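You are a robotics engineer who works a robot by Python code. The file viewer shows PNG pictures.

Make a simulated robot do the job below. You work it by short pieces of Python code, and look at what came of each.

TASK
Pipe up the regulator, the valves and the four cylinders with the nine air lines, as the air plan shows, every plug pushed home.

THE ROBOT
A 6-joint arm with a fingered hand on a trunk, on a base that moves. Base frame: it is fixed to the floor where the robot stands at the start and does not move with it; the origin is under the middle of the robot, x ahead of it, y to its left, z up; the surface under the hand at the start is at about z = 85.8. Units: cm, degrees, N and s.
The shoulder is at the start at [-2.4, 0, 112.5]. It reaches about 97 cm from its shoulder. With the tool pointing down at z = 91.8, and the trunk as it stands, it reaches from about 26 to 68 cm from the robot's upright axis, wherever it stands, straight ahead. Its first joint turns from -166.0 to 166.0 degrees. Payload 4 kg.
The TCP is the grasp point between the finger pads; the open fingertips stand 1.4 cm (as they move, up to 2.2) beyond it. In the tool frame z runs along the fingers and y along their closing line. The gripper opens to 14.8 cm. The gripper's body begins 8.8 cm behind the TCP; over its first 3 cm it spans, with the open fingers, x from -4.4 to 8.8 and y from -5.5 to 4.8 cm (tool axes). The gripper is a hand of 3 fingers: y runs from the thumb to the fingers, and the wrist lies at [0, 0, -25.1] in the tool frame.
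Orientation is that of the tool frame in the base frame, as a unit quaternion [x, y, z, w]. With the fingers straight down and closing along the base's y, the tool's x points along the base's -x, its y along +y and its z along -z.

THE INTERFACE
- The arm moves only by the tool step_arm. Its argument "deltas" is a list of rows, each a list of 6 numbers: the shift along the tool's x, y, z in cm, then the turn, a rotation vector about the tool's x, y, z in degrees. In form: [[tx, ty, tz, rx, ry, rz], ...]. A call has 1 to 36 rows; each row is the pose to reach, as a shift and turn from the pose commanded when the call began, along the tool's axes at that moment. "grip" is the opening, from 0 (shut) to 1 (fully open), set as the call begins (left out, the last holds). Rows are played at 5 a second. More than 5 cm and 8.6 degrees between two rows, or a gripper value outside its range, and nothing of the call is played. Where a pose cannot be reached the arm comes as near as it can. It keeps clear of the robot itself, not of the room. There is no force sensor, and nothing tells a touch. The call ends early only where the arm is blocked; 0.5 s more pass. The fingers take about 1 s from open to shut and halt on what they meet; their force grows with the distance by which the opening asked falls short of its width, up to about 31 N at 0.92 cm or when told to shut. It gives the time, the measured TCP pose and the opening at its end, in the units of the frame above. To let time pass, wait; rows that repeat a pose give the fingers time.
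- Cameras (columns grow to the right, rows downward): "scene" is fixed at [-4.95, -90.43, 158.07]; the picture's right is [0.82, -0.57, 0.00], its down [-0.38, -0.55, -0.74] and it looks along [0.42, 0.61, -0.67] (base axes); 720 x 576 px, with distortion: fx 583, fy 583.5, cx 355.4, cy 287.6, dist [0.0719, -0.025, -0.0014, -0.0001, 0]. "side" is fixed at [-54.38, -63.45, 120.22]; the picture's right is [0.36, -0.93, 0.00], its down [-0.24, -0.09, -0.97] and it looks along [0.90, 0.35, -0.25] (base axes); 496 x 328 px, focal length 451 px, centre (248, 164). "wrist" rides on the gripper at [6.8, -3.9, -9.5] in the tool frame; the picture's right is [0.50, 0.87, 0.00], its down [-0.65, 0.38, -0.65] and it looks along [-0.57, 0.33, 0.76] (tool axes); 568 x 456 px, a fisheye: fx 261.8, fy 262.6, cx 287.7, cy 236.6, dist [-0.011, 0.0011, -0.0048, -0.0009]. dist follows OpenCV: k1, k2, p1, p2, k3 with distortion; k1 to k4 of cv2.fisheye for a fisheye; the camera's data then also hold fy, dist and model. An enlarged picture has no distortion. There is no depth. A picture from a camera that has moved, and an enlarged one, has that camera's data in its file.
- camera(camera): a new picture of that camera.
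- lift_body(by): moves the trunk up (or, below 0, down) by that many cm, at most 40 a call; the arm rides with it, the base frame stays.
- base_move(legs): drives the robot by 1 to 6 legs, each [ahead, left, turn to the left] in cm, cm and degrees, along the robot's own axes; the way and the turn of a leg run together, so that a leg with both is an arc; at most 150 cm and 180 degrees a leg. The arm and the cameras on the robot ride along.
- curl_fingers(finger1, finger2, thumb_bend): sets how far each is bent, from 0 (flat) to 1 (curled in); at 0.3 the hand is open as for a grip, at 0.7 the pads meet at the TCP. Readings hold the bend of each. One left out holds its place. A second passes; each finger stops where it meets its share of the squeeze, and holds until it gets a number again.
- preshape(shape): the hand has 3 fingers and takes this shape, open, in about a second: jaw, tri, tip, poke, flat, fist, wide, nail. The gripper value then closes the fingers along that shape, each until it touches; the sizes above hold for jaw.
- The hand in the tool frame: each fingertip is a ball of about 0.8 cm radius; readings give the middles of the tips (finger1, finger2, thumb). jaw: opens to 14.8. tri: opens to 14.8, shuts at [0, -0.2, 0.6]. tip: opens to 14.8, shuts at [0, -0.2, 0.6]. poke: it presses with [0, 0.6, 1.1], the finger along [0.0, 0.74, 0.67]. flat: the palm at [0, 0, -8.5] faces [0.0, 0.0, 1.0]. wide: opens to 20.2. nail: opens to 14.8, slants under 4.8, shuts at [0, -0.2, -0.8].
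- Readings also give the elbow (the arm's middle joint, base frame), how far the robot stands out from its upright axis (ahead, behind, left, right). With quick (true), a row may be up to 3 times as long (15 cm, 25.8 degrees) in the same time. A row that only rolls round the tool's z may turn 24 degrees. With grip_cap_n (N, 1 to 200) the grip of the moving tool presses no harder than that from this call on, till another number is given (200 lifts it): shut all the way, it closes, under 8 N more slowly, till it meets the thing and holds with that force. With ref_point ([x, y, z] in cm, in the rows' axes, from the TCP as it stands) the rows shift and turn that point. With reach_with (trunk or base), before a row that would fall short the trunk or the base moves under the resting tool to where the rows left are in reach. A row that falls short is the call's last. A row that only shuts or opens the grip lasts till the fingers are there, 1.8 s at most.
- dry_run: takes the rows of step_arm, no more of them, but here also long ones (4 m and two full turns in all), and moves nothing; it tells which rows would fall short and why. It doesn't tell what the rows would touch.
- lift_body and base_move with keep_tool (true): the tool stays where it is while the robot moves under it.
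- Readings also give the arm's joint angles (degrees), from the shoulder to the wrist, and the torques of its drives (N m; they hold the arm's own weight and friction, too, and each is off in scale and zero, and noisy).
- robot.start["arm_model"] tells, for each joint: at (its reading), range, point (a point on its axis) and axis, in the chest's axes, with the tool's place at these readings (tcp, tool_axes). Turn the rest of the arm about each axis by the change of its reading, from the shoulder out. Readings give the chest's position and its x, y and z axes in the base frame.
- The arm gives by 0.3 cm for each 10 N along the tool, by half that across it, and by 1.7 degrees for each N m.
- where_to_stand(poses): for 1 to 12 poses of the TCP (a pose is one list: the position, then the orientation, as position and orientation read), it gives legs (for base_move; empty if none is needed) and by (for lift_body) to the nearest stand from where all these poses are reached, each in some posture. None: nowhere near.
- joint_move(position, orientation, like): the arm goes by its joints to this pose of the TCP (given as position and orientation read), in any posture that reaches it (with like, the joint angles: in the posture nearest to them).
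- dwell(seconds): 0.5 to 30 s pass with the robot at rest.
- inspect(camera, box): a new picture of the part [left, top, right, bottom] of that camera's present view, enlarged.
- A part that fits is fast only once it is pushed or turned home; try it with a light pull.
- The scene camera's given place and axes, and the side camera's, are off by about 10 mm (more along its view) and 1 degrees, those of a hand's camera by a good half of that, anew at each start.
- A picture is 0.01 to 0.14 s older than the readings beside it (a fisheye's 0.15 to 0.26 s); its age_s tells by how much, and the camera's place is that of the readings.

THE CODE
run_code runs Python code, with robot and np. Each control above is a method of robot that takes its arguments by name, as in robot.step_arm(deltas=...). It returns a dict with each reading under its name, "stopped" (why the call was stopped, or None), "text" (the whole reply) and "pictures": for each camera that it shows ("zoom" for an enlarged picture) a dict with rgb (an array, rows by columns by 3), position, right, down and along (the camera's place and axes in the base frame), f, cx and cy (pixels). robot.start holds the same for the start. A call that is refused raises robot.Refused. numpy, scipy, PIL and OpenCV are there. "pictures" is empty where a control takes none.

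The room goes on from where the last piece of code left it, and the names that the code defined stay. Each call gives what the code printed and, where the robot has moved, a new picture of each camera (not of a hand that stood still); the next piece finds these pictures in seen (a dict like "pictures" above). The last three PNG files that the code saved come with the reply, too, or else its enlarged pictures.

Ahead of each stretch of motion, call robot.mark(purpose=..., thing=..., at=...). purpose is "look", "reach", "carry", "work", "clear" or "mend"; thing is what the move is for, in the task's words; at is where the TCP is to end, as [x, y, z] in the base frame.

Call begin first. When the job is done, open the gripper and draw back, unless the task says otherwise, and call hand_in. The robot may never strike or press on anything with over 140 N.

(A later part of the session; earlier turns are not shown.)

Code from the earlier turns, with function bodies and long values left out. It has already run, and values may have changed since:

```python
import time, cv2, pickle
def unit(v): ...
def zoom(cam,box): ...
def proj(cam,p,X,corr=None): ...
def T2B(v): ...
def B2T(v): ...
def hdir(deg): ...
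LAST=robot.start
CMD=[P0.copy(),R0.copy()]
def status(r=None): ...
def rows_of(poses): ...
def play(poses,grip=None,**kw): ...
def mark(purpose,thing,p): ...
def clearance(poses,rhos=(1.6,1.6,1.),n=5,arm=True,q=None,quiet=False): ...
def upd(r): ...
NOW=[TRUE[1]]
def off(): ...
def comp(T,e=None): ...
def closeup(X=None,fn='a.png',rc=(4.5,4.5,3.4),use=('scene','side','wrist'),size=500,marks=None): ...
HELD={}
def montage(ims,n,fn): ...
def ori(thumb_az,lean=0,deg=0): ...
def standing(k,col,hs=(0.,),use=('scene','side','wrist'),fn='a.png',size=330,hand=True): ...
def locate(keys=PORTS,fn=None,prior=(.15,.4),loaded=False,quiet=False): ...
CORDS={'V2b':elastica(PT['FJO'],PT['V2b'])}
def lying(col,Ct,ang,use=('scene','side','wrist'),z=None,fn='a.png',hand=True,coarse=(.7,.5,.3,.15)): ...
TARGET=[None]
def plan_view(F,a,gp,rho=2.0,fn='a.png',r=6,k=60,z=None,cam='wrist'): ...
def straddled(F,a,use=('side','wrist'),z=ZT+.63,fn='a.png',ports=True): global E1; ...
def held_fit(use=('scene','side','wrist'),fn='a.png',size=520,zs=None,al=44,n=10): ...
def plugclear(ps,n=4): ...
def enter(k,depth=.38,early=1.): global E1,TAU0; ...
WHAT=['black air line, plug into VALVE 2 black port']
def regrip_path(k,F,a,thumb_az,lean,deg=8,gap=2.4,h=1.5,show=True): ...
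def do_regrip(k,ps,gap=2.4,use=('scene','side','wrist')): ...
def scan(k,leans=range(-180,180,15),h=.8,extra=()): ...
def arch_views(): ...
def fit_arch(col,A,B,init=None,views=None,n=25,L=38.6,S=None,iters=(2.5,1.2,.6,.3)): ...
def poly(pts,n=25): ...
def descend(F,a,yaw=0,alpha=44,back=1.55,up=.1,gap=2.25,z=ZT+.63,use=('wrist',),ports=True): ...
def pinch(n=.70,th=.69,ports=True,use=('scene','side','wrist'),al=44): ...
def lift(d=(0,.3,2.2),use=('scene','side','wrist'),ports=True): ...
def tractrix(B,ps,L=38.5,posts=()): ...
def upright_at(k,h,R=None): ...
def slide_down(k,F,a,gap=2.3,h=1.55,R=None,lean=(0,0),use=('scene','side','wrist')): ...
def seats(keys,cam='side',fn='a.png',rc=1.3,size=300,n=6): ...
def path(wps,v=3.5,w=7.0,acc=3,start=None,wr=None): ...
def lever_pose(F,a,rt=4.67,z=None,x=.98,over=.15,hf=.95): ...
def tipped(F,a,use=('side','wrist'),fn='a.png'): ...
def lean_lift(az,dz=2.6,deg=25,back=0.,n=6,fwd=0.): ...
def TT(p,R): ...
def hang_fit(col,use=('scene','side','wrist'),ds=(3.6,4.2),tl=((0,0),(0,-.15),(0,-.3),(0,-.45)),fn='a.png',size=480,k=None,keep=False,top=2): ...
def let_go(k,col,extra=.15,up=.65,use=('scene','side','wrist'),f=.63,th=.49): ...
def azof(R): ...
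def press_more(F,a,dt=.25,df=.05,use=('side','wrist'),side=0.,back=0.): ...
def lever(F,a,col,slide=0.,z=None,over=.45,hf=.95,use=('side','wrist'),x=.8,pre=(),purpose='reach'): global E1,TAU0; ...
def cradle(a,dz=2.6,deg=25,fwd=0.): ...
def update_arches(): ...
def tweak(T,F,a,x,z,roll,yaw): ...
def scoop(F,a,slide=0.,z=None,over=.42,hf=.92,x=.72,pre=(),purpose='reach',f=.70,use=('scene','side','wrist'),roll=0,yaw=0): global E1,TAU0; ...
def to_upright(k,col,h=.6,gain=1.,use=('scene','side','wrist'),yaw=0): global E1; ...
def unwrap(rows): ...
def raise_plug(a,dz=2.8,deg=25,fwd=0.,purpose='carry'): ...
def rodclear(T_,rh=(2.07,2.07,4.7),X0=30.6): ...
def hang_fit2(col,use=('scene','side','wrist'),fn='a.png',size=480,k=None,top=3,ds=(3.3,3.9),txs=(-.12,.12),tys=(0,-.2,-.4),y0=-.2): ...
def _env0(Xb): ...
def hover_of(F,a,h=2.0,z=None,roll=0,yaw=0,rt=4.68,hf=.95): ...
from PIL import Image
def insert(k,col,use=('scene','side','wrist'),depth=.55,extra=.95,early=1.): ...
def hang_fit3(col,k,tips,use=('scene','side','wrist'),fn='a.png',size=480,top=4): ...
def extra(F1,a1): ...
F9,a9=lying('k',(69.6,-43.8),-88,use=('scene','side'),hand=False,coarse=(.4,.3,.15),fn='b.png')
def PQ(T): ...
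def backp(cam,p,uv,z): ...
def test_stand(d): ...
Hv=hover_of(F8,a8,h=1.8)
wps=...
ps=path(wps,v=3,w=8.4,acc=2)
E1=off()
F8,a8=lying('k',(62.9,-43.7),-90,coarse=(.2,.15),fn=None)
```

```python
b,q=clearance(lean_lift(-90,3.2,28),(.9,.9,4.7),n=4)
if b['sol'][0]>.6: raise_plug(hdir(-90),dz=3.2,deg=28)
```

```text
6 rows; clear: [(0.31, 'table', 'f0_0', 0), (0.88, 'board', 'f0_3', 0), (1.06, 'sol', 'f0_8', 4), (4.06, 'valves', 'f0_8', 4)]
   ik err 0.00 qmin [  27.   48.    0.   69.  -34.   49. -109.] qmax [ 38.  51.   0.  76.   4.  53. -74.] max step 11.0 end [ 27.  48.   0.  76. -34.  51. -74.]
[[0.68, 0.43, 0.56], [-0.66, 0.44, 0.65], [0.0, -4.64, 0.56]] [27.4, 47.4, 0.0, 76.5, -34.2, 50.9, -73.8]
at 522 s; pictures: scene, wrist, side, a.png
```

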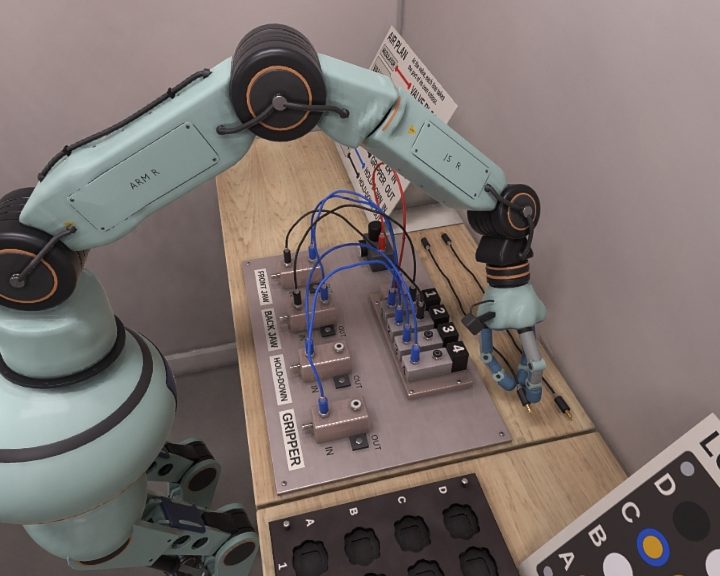

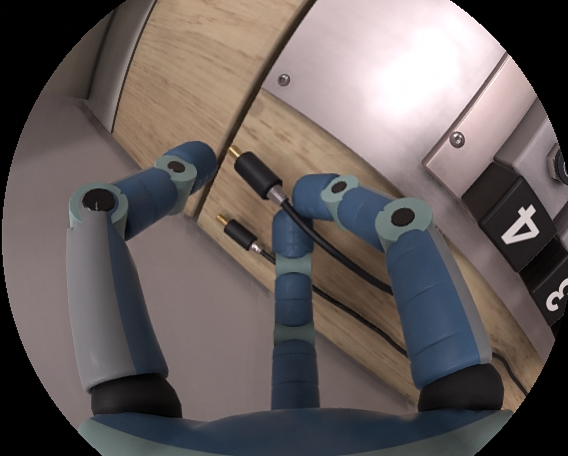

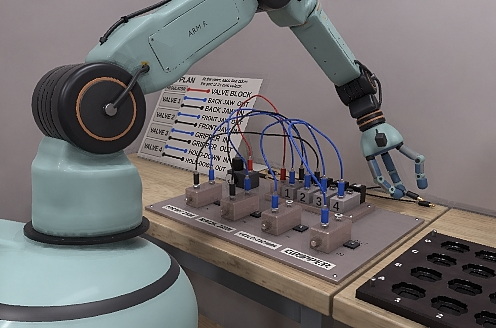

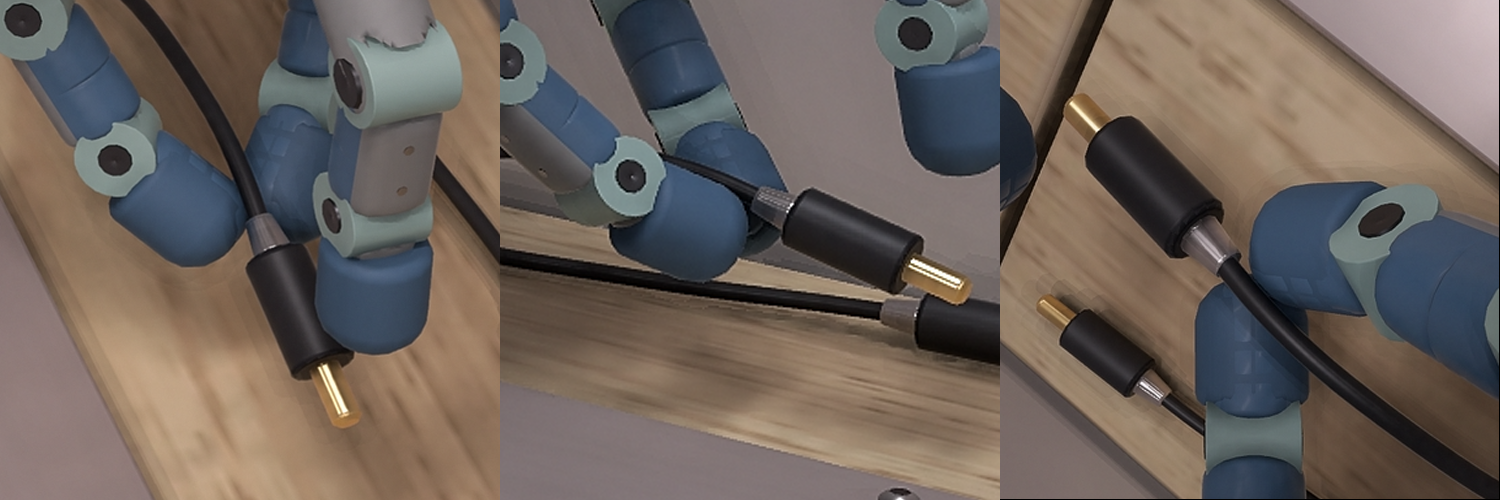

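```python
upd(robot.curl_fingers(thumb_bend=.697)); status(); F,a=hang_fit2('k',ds=(3.3,3.8),tys=(-.1,-.3,-.5))
Hs=dict(HELD)
for sl in (.05,.25):
    HELD['F'],HELD['a']=np.array([0,-3.3*sl,3.8]),unit(np.array([0,-sl,1]))
    for az in (-90,-100,-110,-120,-130):
        T=upright_at('V3k',-1.1,ori(az)); b,q=clearance([T],(.9,.9,.9),q=np.array([38,29,0,100,27,48,-110]),quiet=True); print(sl,az,sorted([(v[0],k,v[1]) for k,v in b.items()])[:4],q.round(0))
HELD.update(Hs)
```

```text
t 522.9 stopped None TCP(table) [ 62.92 -41.16  89.97] err [ 0.05 -0.2   0.09] [ 0.13 -0.35  0.03] gap 0.17 bend [0.69, 0.69, 0.7]
   tips [[0.81, 0.44, 0.63], [-0.76, 0.45, 0.68], [0.04, -0.99, 0.64]] q [27.3, 47.4, 0.0, 76.4, -34.2, 51.0, -73.8] tau [0.72, -24.18, -0.29, -4.71, -0.39, 0.13, -0.05]
  136 [51, 30, 0, 58, 34, 1, 2, 5, 0] tip [ 62.96 -43.96  85.9 ] axis [ 0.02  -0.597 -0.802] F [-0.06 -0.57  3.97] [-0.02 -0.13  0.99]
  134 [51, 30, 0, 58, 34, 1, 2, 5, 0] tip [ 62.95 -43.98  85.9 ] axis [ 0.013 -0.605 -0.796] F [-0.06 -0.57  3.98] [-0.01 -0.14  0.99]
  95 [52, 27, 0, 59, 33, 2, 6, 10, 0] tip [ 63.08 -43.81  85.79] axis [ 0.074 -0.534 -0.842] F [-0.11 -0.47  3.98] [-0.07 -0.05  1.  ]
0.05 -90 [(-0.11, 'cordV3b', 'f0_9'), (0.61, 'cordV4b', 'f0_13'), (0.96, 'plugV3b', 'f0_3'), (1.86, 'cordV2k', 'f0_9')] [  32.   28.    0.   99.    9.   47. -107.]
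0.05 -100 [(0.52, 'cordV3b', 'f0_9'), (0.98, 'cordV4b', 'palm'), (1.22, 'cordV2k', 'f0_9'), (1.3, 'plugV3b', 'f0_3')] [ 32.  28.   0. 100.   9.  46. -97.]
0.05 -110 [(0.6, 'cordV2k', 'f0_8'), (0.91, 'cordV4b', 'palm'), (1.16, 'cordV3b', 'f0_10'), (1.4, 'cordV2b', 'f0_8')] [ 32.  28.   0. 100.  10.  46. -87.]
0.05 -120 [(-0.01, 'cordV2k', 'f0_8'), (0.53, 'cordV4b', 'f2_8'), (0.61, 'cordV3b', 'cam'), (1.33, 'cordV2b', 'f0_8')] [ 32.  27.   0. 101.   9.  45. -77.]
0.05 -130 [(-0.81, 'cordV3b', 'cam'), (-0.41, 'cordV2k', 'f0_8'), (-0.17, 'cordV4b', 'f2_8'), (1.1, 'plugV2k', 'f0_4')] [ 31.  27.   0. 101.   9.  44. -67.]
0.25 -90 [(-0.37, 'cordV3b', 'f0_8'), (0.1, 'cordV4b', 'f0_12'), (1.01, 'plugV3b', 'f0_3'), (2.38, 'portV3k', 'f2_0')] [  37.   30.    0.   97.   23.   53. -121.]
0.25 -100 [(-0.09, 'cordV3b', 'f0_9'), (0.34, 'cordV4b', 'f0_12'), (1.29, 'plugV3b', 'f0_3'), (1.97, 'cordV2k', 'f0_6')] [  37.   29.    0.   99.   25.   50. -113.]
0.25 -110 [(0.33, 'cordV3b', 'f0_9'), (0.54, 'cordV4b', 'f0_13'), (1.4, 'cordV2k', 'f0_7'), (1.61, 'plugV3b', 'f0_2')] [  37.   28.    0.  102.   26.   46. -104.]
0.25 -120 [(0.25, 'cordV4b', 'f2_8'), (0.78, 'cordV3b', 'f0_10'), (0.85, 'cordV2k', 'f0_7'), (1.7, 'plugV4b', 'f2_6')] [ 37.  27.   0. 104.  27.  43. -95.]
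0.25 -130 [(-0.51, 'cordV4b', 'f2_8'), (0.38, 'cordV2k', 'f0_7'), (1.01, 'cordV3b', 'cam'), (1.51, 'plugV2k', 'f0_3')] [ 36.  25.   0. 106.  28.  39. -86.]
at 523 s; pictures: scene, wrist, side, a.png
```

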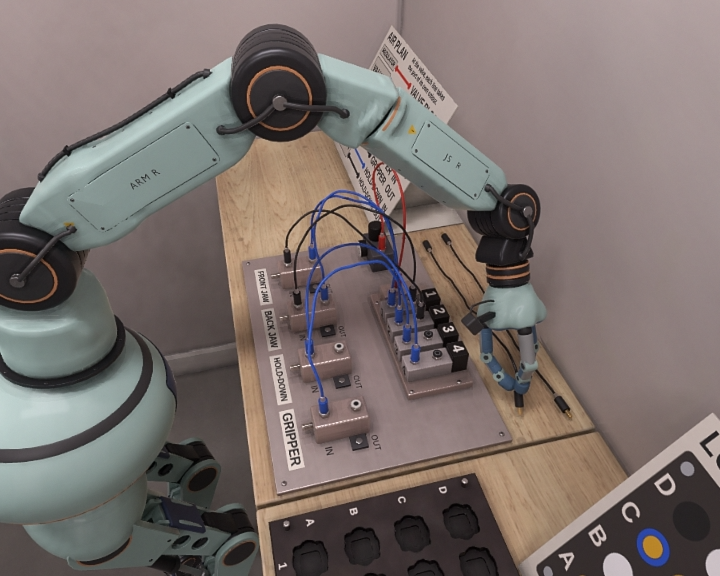

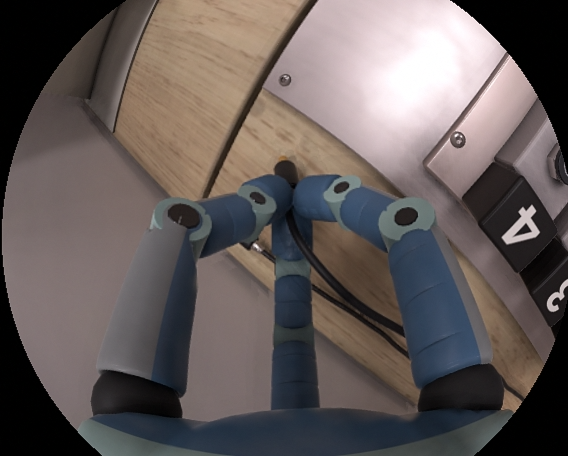

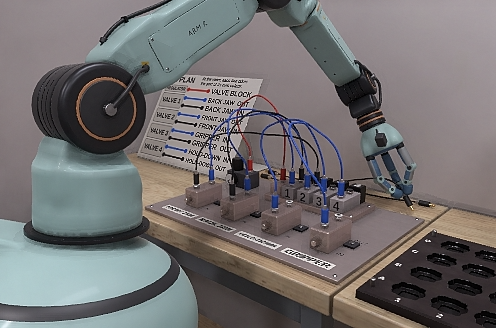

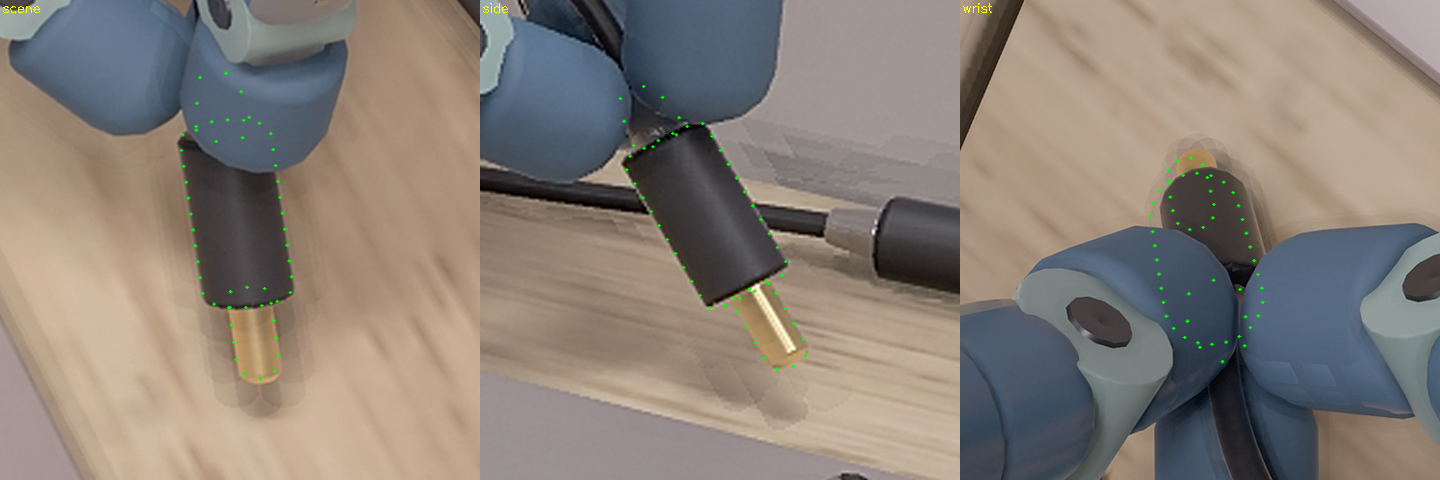

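```python
HELD['F'],HELD['a']=np.array([0,-.5,3.95]),unit(np.array([0,-.14,1]))
H=comp(upright_at('V3k',1.1,ori(-108)),(E1[0]+T2B([0,.1,-.1]),E1[1])); print(B2T(H[0]).round(2))
wps=[TT((62.3,-38.6,94.6),ori(-93,90,18)),TT((59.8,-35,98),ori(-100,70,5)),TT((56,-31.6,98.3),ori(-106,-80,5)),H]
ps=path(wps,v=2.0,w=5,acc=3); b,q=clearance(ps,(.9,.9,.9),n=6); plugclear(ps)
mark('carry',WHAT[0],H[0]); play(ps+ps[-1:]*2,grip=0,grip_cap_n=7.5); status(); E1=off(); NOW[0]=(CMD[0]+E1[0],E1[1]@CMD[1]); TARGET[0]='V3k'; locate(); F,a=hang_fit2('k',k='V3k',ds=(3.1,3.5))
```

```text
[ 53.07 -30.03  97.26]
14 rows; clear: [(0.88, 'cordV3b', 'f0_8', 13), (1.04, 'cordV4b', 'f0_11', 13), (1.21, 'sol', 'f0_8', 0), (1.43, 'cordV2k', 'f0_5', 13), (2.57, 'cordV2b', 'f0_5', 13), (2.62, 'plugV3b', 'f0_1', 13)]
   ik err 0.00 qmin [ 27.  26.   0.  76. -33.  48. -96.] qmax [ 34.  47.   0. 100.  16.  60. -74.] max step 6.0 end [ 34.  26.   0. 100.  16.  48. -96.]
   plug: [(0.96, 'table'), (1.13, 'portV3k'), (1.87, 'sol'), (1.99, 'valves')]
t 526.7 stopped None TCP(table) [ 52.99 -29.99  97.28] err [-0.08  0.04  0.02] [0.15 0.17 0.14] gap 0.38 bend [0.7, 0.7, 0.68]
   tips [[0.62, 0.33, 0.66], [-0.88, 0.16, 0.53], [-0.01, -1.06, 0.56]] q [34.6, 25.7, 0.0, 99.6, 16.3, 48.9, -96.2] tau [0.49, -18.28, -0.33, -5.02, 0.17, 0.1, -0.04]
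   target hole 0.70 [279.4 299.4] [279.3 299. ]
located by 2 ports: true-cmd [ 0.07  0.14 -0.2 ] [ 0.62  0.05 -0.61] res 0.4
  113 [23, 22, 0, 48, 30, 0, 9, 8, 0] tip [ 0.61 -0.72  1.06] axis [ 0.102 -0.107 -0.989] F [-0.54 -0.82  3.7 ] [-0.13 -0.21  0.97]
  113 [23, 22, 0, 48, 30, 0, 9, 8, 0] tip [ 0.61 -0.73  1.06] axis [ 0.102 -0.107 -0.989] F [-0.54 -0.82  3.7 ] [-0.13 -0.21  0.97]
  85 [5, 24, 0, 49, 31, 0, 8, 8, 0] tip [-0.64 -1.45  1.42] axis [-0.344 -0.36  -0.867] F [ 0.   -1.41  3.39] [ 0.21 -0.57  0.79]
at 527 s; pictures: scene, wrist, side, a.png
```

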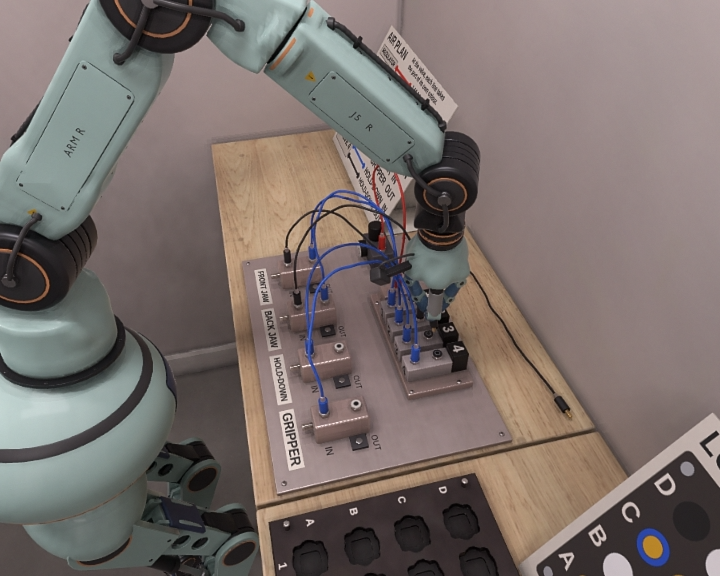

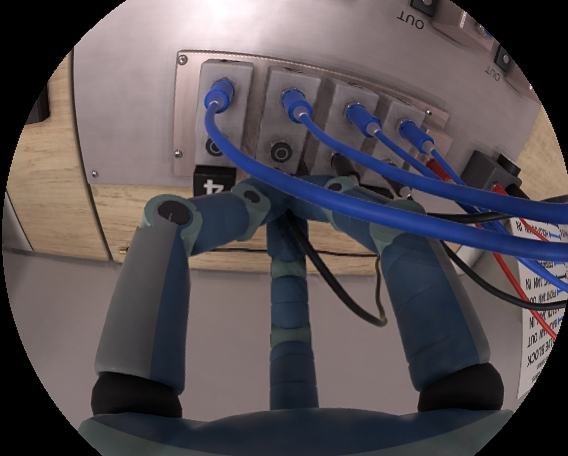

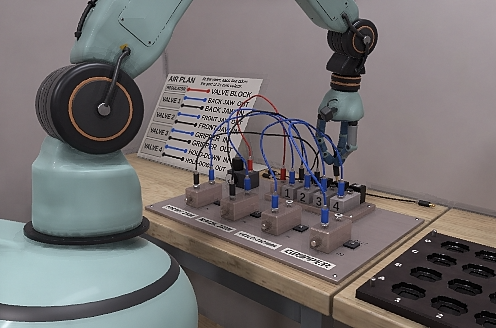

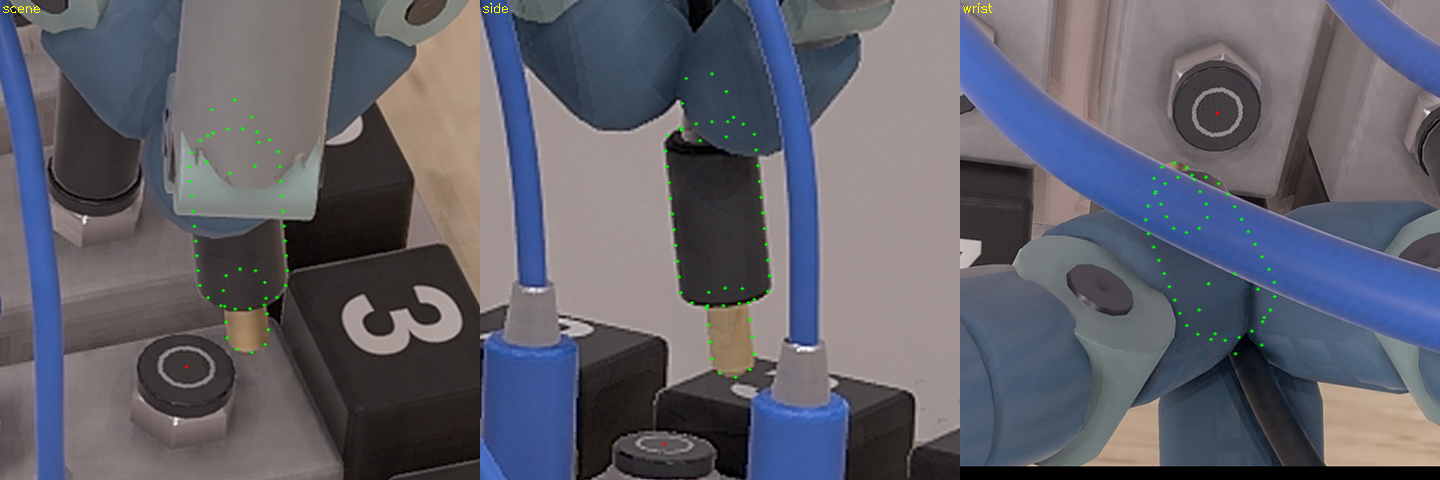

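```python
F,a=to_upright('V3k','k',h=.55,gain=1.0); print(LAST['fingertips']); F2,a2=hang_fit('k',use=('scene','side'),k='V3k',keep=True,fn='b.png')
```

```text
4 rows; clear: [(0.91, 'cordV3b', 'f0_8', 0), (1.08, 'cordV4b', 'f0_11', 0), (1.42, 'cordV2k', 'f0_4', 3), (2.39, 'plugV3b', 'f0_0', 3)]
   ik err 0.00 qmin [ 35.  26.   0.  93.  17.  50. -98.] qmax [ 36.  30.   0.  99.  20.  58. -96.] max step 4.0 end [ 36.  30.   0.  93.  20.  58. -98.]
   target hole 0.24 [307.5 275.9] 
located by 1 ports: true-cmd [ 0.06  0.1  -0.05] [ 0.66  0.03 -0.59] res 0.0
  114 [16, 21, 0, 54, 31, 0, 3, 0, 0] tip [-0.04  0.05  0.54] axis [-0.004  0.    -1.   ] F [-0.49 -0.77  3.87] [-0.13 -0.21  0.97]
  112 [17, 21, 0, 54, 30, 0, 3, 0, 0] tip [-0.04  0.05  0.54] axis [-0.003  0.006 -1.   ] F [-0.48 -0.78  3.87] [-0.13 -0.21  0.97]
[[0.62, 0.33, 0.66], [-0.88, 0.16, 0.53], [-0.01, -1.06, 0.56]]
  111 [16, 21, 0, 54, 31, 0] tip [-0.04  0.05  0.54] axis [-0.003  0.002 -1.   ] F [-0.48 -0.78  3.87] [-0.13 -0.21  0.97]
  111 [16, 21, 0, 54, 31, 0] tip [-0.04  0.05  0.54] axis [-0.009 -0.001 -1.   ] F [-0.49 -0.77  3.87] [-0.12 -0.22  0.97]
at 528 s; pictures: scene, wrist, side, a.png, b.png
```

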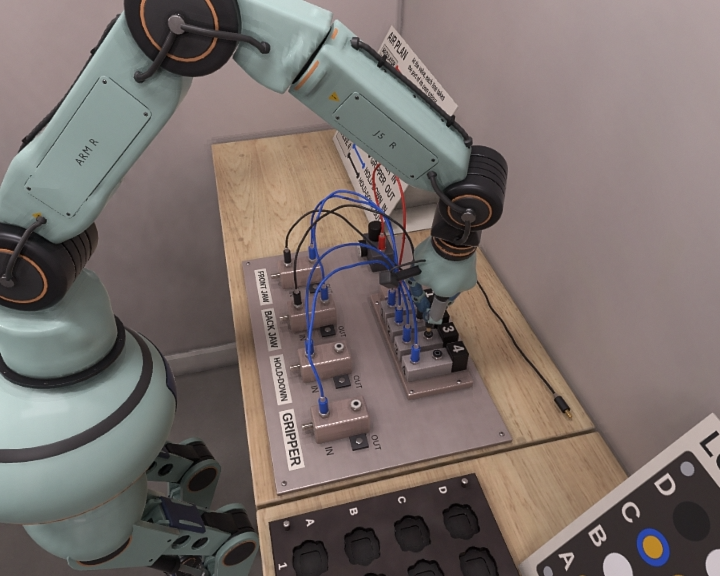

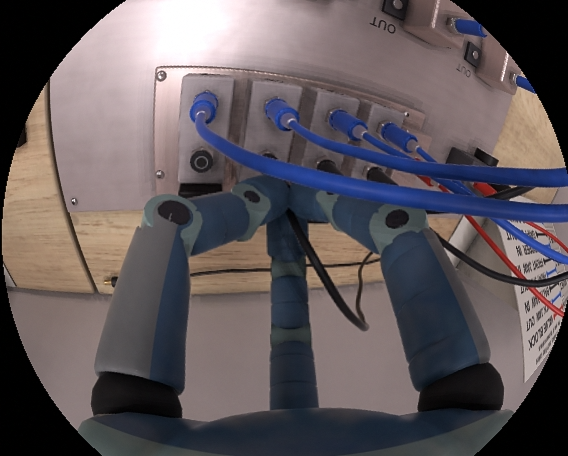

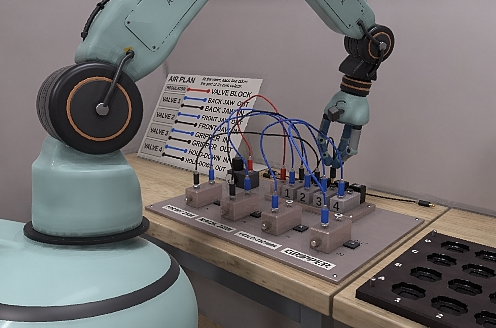

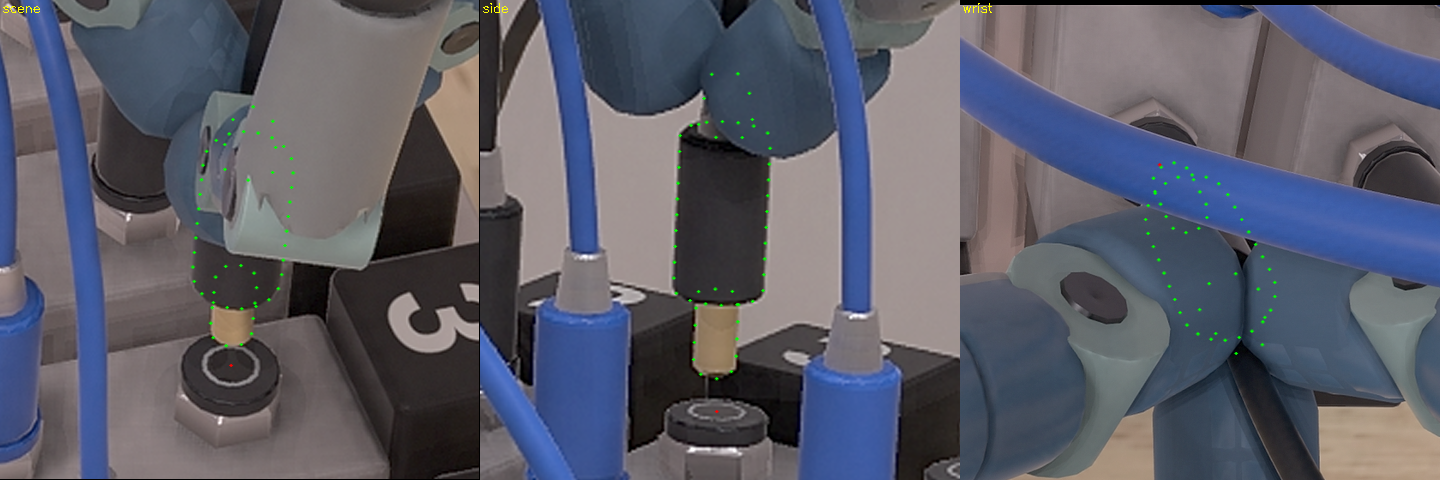

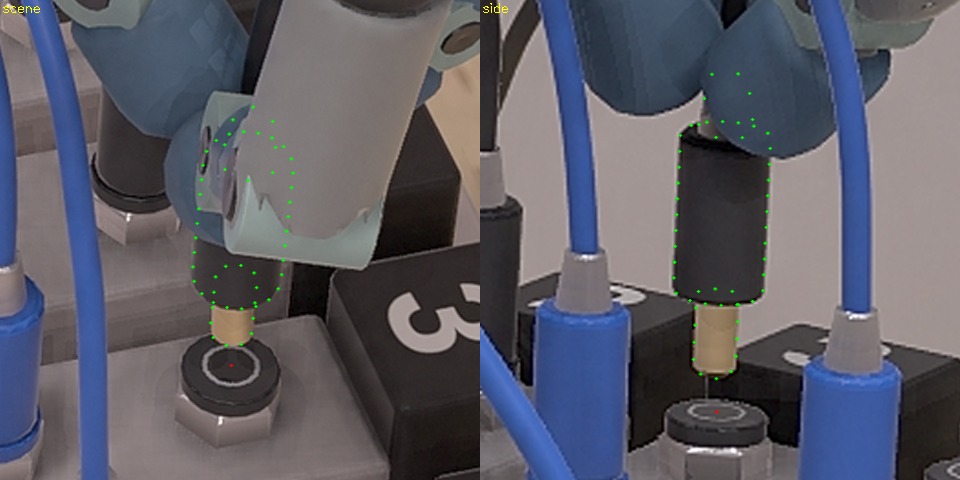

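```python
F,a=insert('V3k','k',use=('scene','side'),extra=.95,early=0.)
```

```text
tips [[0.62, 0.33, 0.66], [-0.88, 0.16, 0.53], [0.02, -0.99, 0.49]] force [-0.1  0.   2.8]
  69 [18, 2, 0, 55, 13, 0] tip-port [-0.04 -0.01 -0.42] axis [-0.065  0.005 -0.998]
  69 [19, 3, 0, 55, 13, 0] tip-port [-0.1  -0.04 -0.42] axis [-0.103 -0.015 -0.995]
  69 [19, 3, 0, 55, 13, 0] tip-port [-0.12 -0.05 -0.42] axis [-0.112 -0.02  -0.993]
t 531.6 stopped None TCP(table) [ 53.14 -29.98  94.64] err [ 0.11 -0.07  0.64] [ 0.18 -0.23  0.05] gap 0.46 bend [0.7, 0.7, 0.68]
   tips [[0.62, 0.33, 0.66], [-0.87, 0.23, 0.5], [0.01, -0.95, 0.55]] q [36.3, 32.5, 0.0, 93.6, 20.3, 56.1, -99.4] tau [0.11, -11.37, -0.11, -0.62, -0.41, -0.81, 0.01]
push [-0.9  0.4 17. ]
V3k face - port [-0.01 -0.07 -0.11] axis [-0.088 -0.1   -0.991] [14, 0, 0, 45, 0, 0] score 33
at 532 s; pictures: scene, wrist, side, b.png, a.png
```

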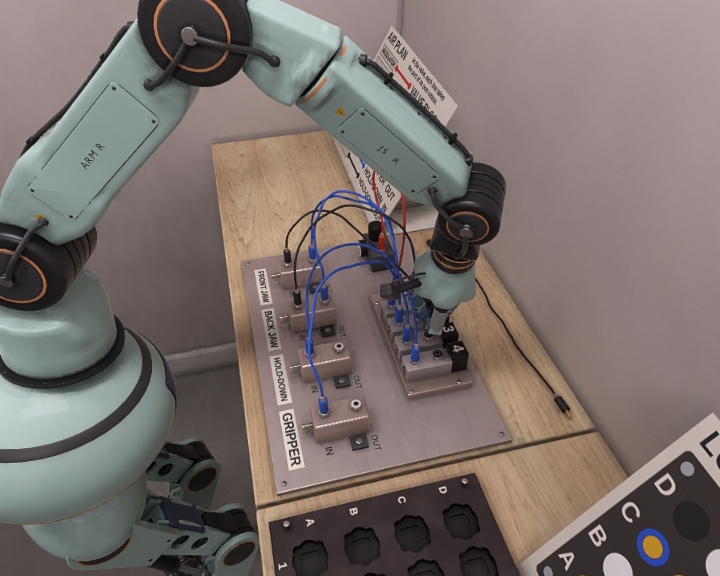

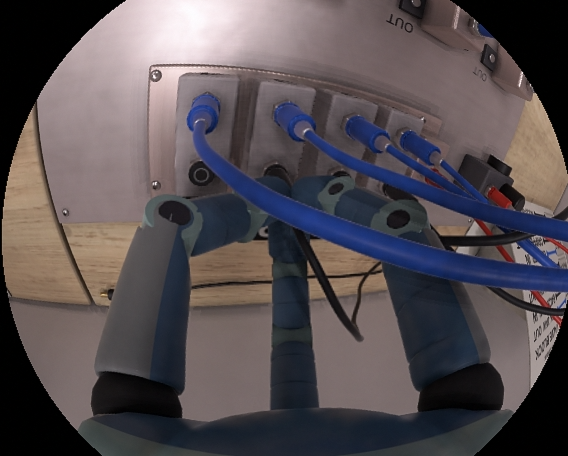

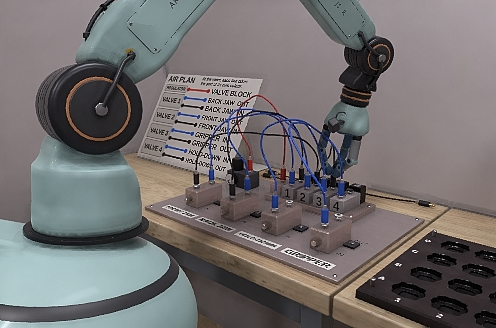

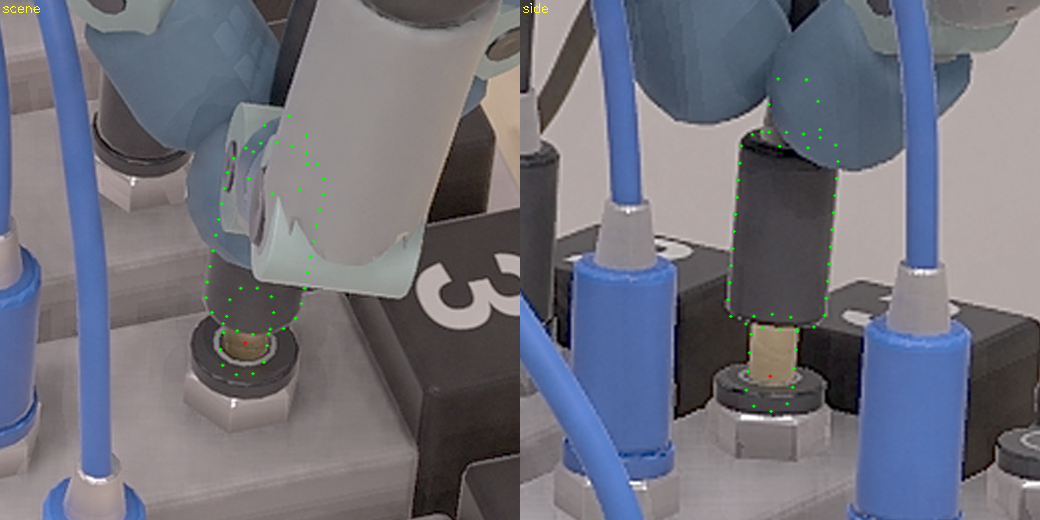

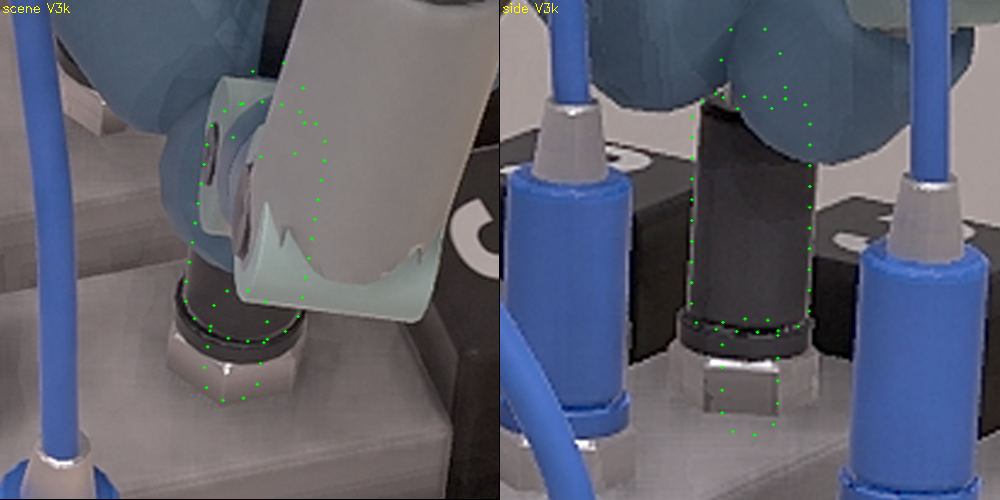

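```python
clearance([(CMD[0]+[0,0,.75],CMD[1])],(2.2,2.2,4.7),n=6)
F,a=let_go('V3k','k',extra=.15,up=.75); status()
```

```text
1 rows; clear: [(0.56, 'cordV3b', 'f0_9', 0), (0.59, 'plugV4b', 'f2_0', 0), (1.01, 'cordV4b', 'f2_1', 0), (1.04, 'cordV2k', 'f0_7', 0), (1.4, 'cordV2b', 'f0_4', 0), (1.42, 'plugV3b', 'f0_1', 0)]
   ik err 0.00 qmin [ 36.  32.   0.  94.  20.  56. -99.] qmax [ 36.  32.   0.  94.  20.  56. -99.] max step 0 end [ 36.  32.   0.  94.  20.  56. -99.]
[[1.81, 1.05, 0.64], [-1.92, 1.0, 0.68], [-0.06, -4.67, 0.51]]
V3k face - port [-0.05 -0.01 -0.07] axis [-0.101 -0.022 -0.995] [31, 0, 3, 61, 0, 13, 34, 0, 3] score 79
t 533.9 stopped None TCP(table) [ 53.18 -29.94  94.69] err [ 0.15 -0.03 -0.06] [ 0.06 -0.01  0.08] gap 4.49 bend [0.63, 0.63, 0.49]
   tips [[1.81, 1.05, 0.64], [-1.92, 1.0, 0.68], [-0.06, -4.67, 0.51]] q [36.3, 32.5, 0.0, 93.4, 20.1, 56.5, -99.3] tau [0.68, -20.25, -0.09, -3.97, 0.2, 0.14, -0.02]
at 534 s; pictures: scene, wrist, side, a.png
```

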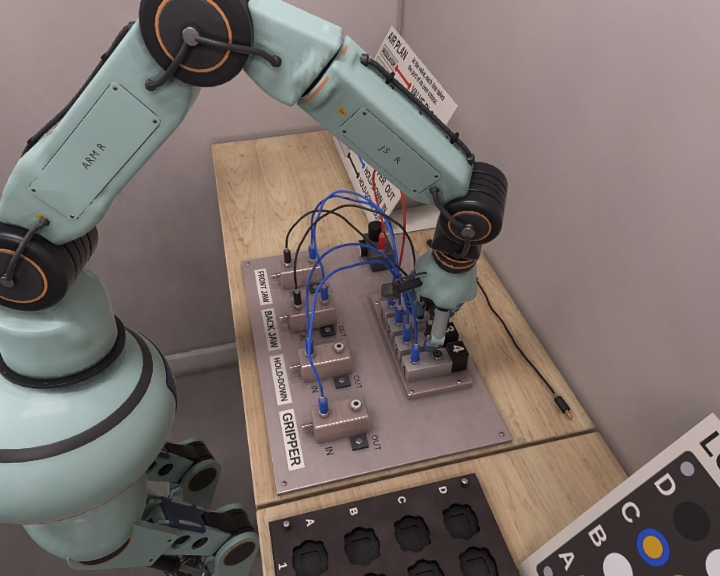

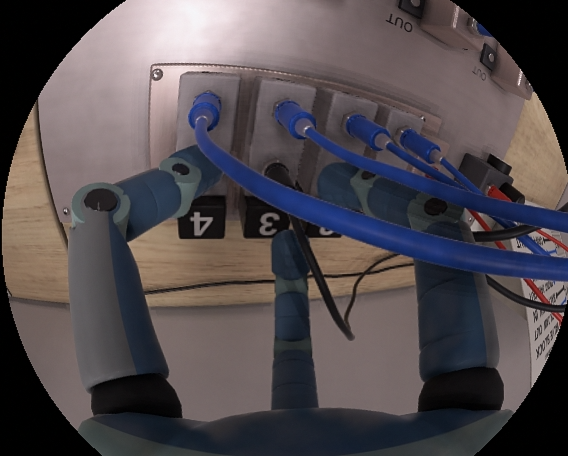

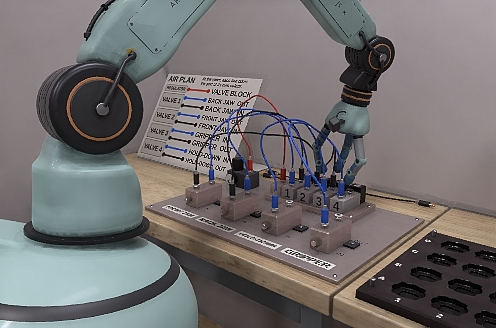

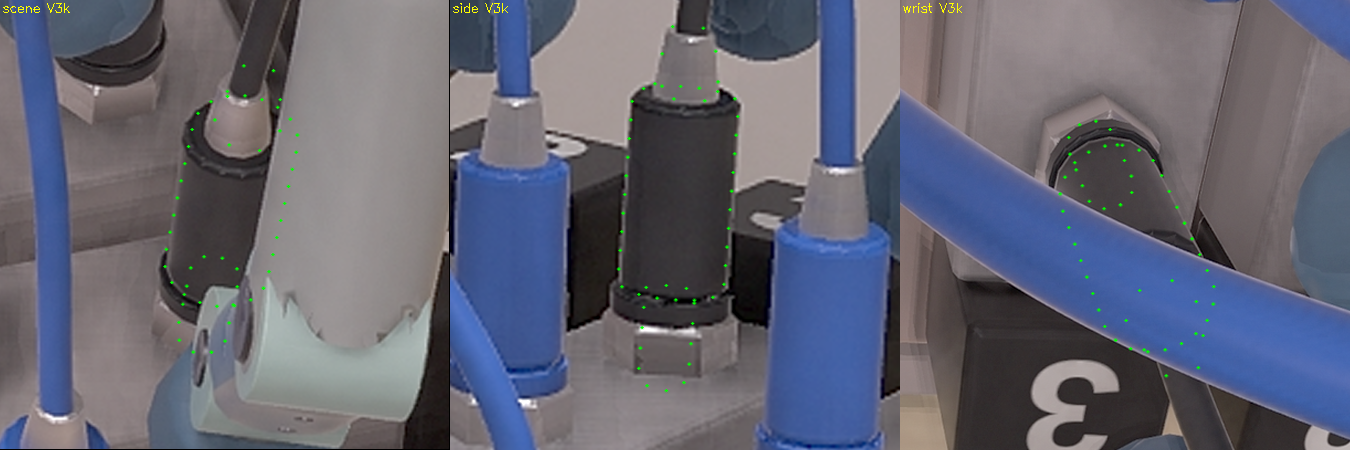

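```python
for ro in (8,12,15,18):
    for rho in (2.2,1.7):
        T=hover_of(F9,a9,h=-.35,roll=ro,hf=1.1); b,q=clearance([T],(rho,rho,4.6),q=np.array([39,53,0,69,17,39,-123]),quiet=True); print(ro,rho,sorted([(v[0],k,v[1]) for k,v in b.items()])[:4])
# wall corner by the two fixed cameras
z1=zoom('scene',[370,0,440,120]); z2=zoom('side',[140,0,200,80])
montage([cv2.resize(z1['rgb'],None,fx=1.2,fy=1.2),cv2.resize(z2['rgb'],None,fx=1.2,fy=1.2)],2,'a.png')
for cam,z in (('scene',z1),('side',z2)):
    ims=z['rgb'].copy()
    for Xw in (72.5,73.5,74.5):
        q=proj(cam,z,T2B([[Xw,53.5,zz] for zz in np.linspace(95,135,21)]))
        for u in q: cv2.circle(ims,(int(u[0]),int(u[1])),1,(0,255,0),-1)
    Image.fromarray(ims).save(cam+'.png')
```

```text
8 2.2 [(-0.38, 'wall', 'f1_8'), (0.03, 'table', 'f0_0'), (5.11, 'board', 'f0_6'), (5.39, 'sol', 'f0_8')]
8 1.7 [(-0.07, 'wall', 'f1_8'), (0.09, 'table', 'f0_0'), (5.41, 'board', 'f0_6'), (5.78, 'sol', 'f0_9')]
12 2.2 [(-0.1, 'table', 'f0_0'), (-0.01, 'wall', 'f1_8'), (4.78, 'board', 'f0_7'), (5.16, 'sol', 'f0_8')]
12 1.7 [(-0.01, 'table', 'f0_0'), (0.3, 'wall', 'f1_8'), (5.07, 'board', 'f0_7'), (5.51, 'sol', 'f0_9')]
15 2.2 [(-0.19, 'table', 'f0_0'), (0.29, 'wall', 'f1_8'), (4.51, 'board', 'f0_7'), (4.97, 'sol', 'f0_9')]
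15 1.7 [(-0.08, 'table', 'f0_0'), (0.58, 'wall', 'f1_8'), (4.81, 'board', 'f0_8'), (5.33, 'sol', 'f0_9')]
18 2.2 [(-0.29, 'table', 'f0_0'), (0.59, 'wall', 'f1_8'), (4.22, 'board', 'f0_8'), (4.8, 'sol', 'f0_9')]
18 1.7 [(-0.15, 'table', 'f0_0'), (0.87, 'wall', 'f1_8'), (4.5, 'board', 'f0_8'), (5.13, 'sol', 'f0_10')]
at 534 s; pictures: a.png, scene.png, side.png
```

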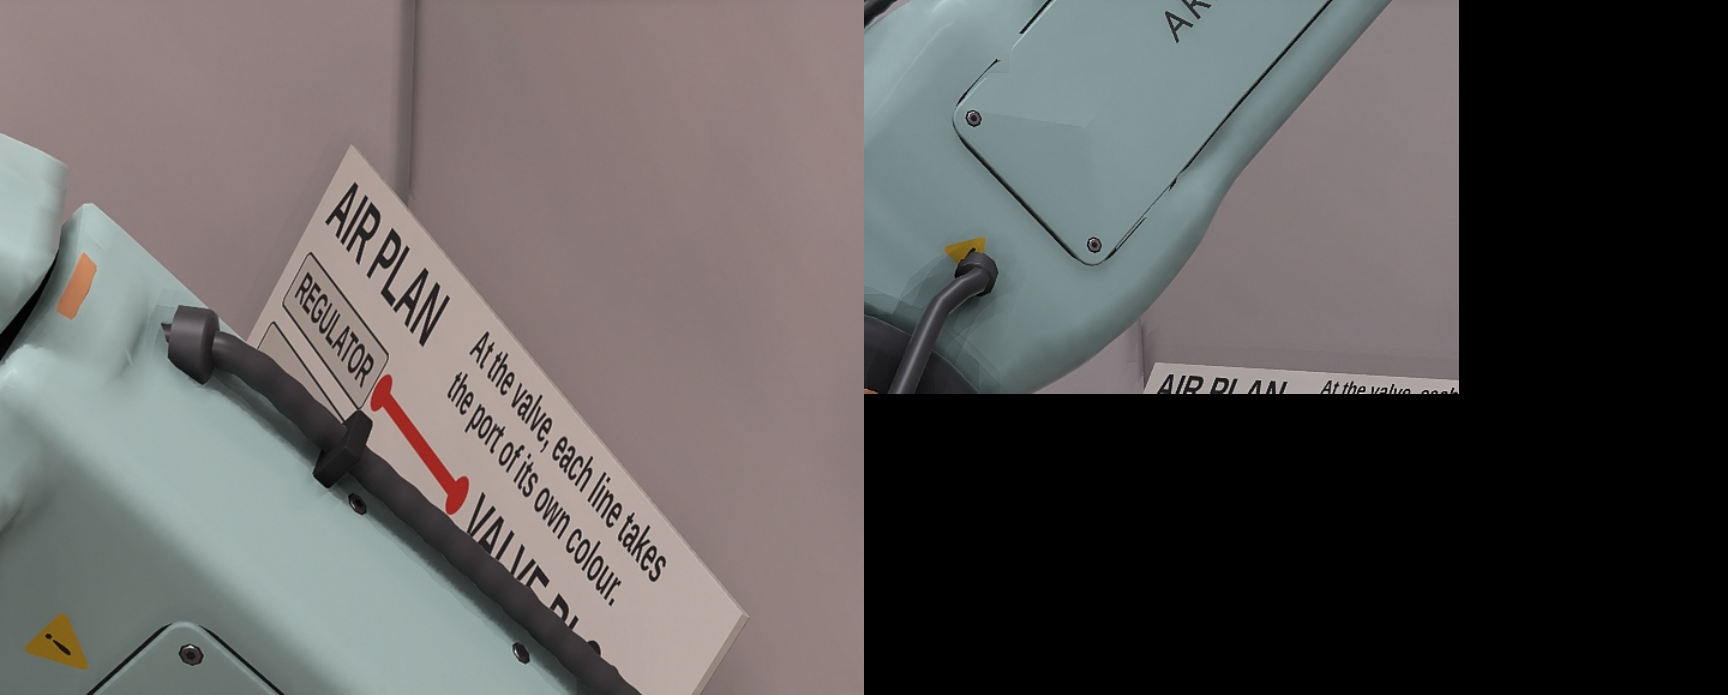

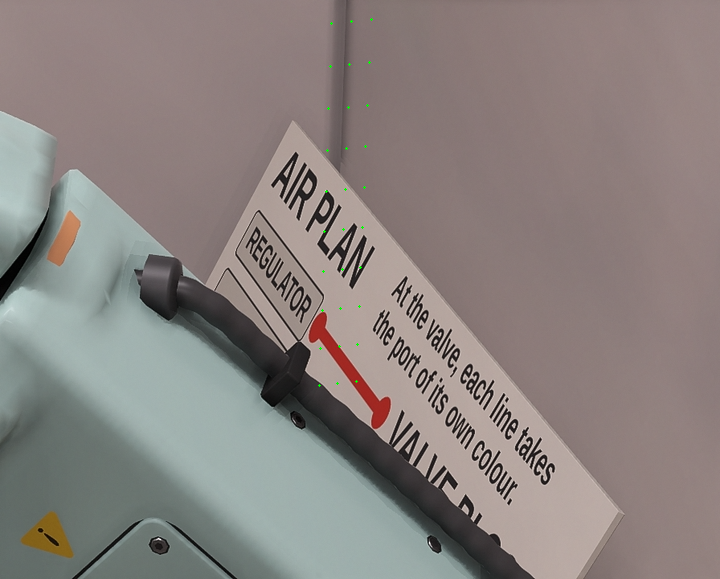

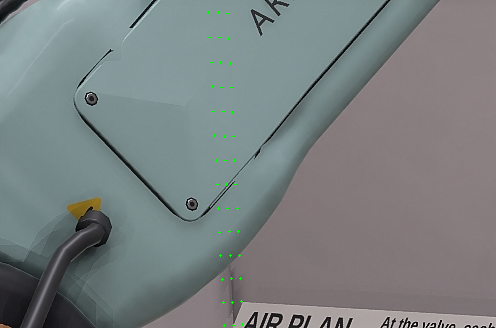

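```python
cord=T2B(np.array([(53.1,-29.7,94.2),(53.5,-28.8,97.5),(54.8,-26,100),(57,-21.5,99.5),(59.5,-17,95),(61.5,-13,89),(62.5,-8,85.6),(62.8,-3.5,85.7)])); CORDS['tmp']=np.array([cord[i]+(cord[i+1]-cord[i])*t for i in range(len(cord)-1) for t in(0,.33,.66)])
T=hover_of(F9,a9,h=-.35,roll=10,yaw=5,hf=1.15); clearance([T],(2.2,2.2,4.6),q=np.array([39,53,0,69,17,39,-123]),n=4); print(B2T(T[0]+np.array(LAST['fingertips'])@T[1].T).round(2))
Hv=hover_of(F9,a9,h=1.8,roll=10,yaw=5,hf=1.15); Hv=(Hv[0]+T2B([-.35,0,0]),Hv[1]); print(B2T(Hv[0]).round(2))
wps=[(CMD[0]+T2B([.15,-1.1,3.2]),CMD[1]),TT((54.3,-35,100.6),ori(-105,-70,11)),TT((60,-39.5,99.3),ori(-95,-150,5)),TT((66.6,-41,93.8),ori(-85,180,10)),Hv]
ps=path(wps,v=2.6,w=6,acc=3); clearance(ps,(2.2,2.2,4.6),n=8)
```

```text
1 rows; clear: [(0.02, 'table', 'f0_0', 0), (0.47, 'wall', 'f1_8', 0), (4.5, 'board', 'f0_6', 0), (5.07, 'sol', 'f0_8', 0)]
   ik err 0.00 qmin [  39.   55.    0.   61.   12.   49. -123.] qmax [  39.   55.    0.   61.   12.   49. -123.] max step 0 end [  39.   55.    0.   61.   12.   49. -123.]
[[ 67.05 -40.38  85.91]
 [ 70.7  -39.88  86.52]
 [ 69.7  -45.77  86.33]]
[ 68.51 -41.17  89.  ]
15 rows; clear: [(0.61, 'cordV3b', 'f0_9', 0), (0.63, 'plugV4b', 'f2_0', 0), (0.79, 'cordV4b', 'f0_8', 2), (0.82, 'wall', 'f1_8', 14), (0.87, 'cordtmp', 'f0_0', 1), (1.0, 'plugV3k', 'f1_0', 0), (1.08, 'cordV2k', 'f0_7', 0), (1.48, 'plugV3b', 'f0_0', 0)]
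   ik err 0.00 qmin [  36.   30.    0.   63.   10.   50. -123.] qmax [ 41.  53.   0.  94.  20.  66. -99.] max step 4.0 end [  39.   53.    0.   63.   12.   50. -123.]
at 534 s; pictures: none, as the robot has not moved
```

```python
mark('clear',WHAT[0],ps[4][0]); WHAT[0]='first plug of the black line for VALVE 4'; mark('reach',WHAT[0],Hv[0])
play(ps+ps[-1:]*2); status(); E1=off(); NOW[0]=(CMD[0]+E1[0],E1[1]@CMD[1])
Ff,af=lying('k',(69.55,-43.8),-86.5,use=('scene','side'),coarse=(.2,.15),fn=None)
Fw_,aw_=lying('k',(69.55,-43.8),-86.5,use=('wrist',),coarse=(.3,.2,.15),fn=None)
print('hand offset',B2T(F9-Fw_).round(2))
closeup(NOW[0][0]+T2B([1.5,0,1]),rc=(8,8,9),size=600); standing('V3k','k',(0.,),('scene','side'),fn='b.png',size=450)
```

```text
t 537.4 stopped None TCP(table) [ 68.47 -41.2   88.98] err [-0.04 -0.02 -0.02] [-0.13 -0.16  0.24] gap 4.47 bend [0.63, 0.63, 0.49]
   tips [[1.81, 1.05, 0.64], [-1.92, 1.0, 0.68], [-0.02, -4.73, 0.51]] q [39.0, 52.9, 0.0, 63.0, 12.2, 49.7, -123.2] tau [1.29, -25.57, -0.24, -4.92, 0.1, -0.29, -0.02]
front [ 69.61 -45.04  85.77] dir -86.4 [44, 26, 10, 63, 31, 9] score 158
front [ 69.54 -45.2   85.73] dir -86.3 [63, 37, 14] score 79
hand offset [0.07 0.16 0.03]
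V3k face - port [ 0.02 -0.03 -0.08] axis [-0.035 -0.011 -0.999] [61, 0, 4, 61, 0, 12] score 82
at 537 s; pictures: scene, wrist, side, a.png, b.png
```

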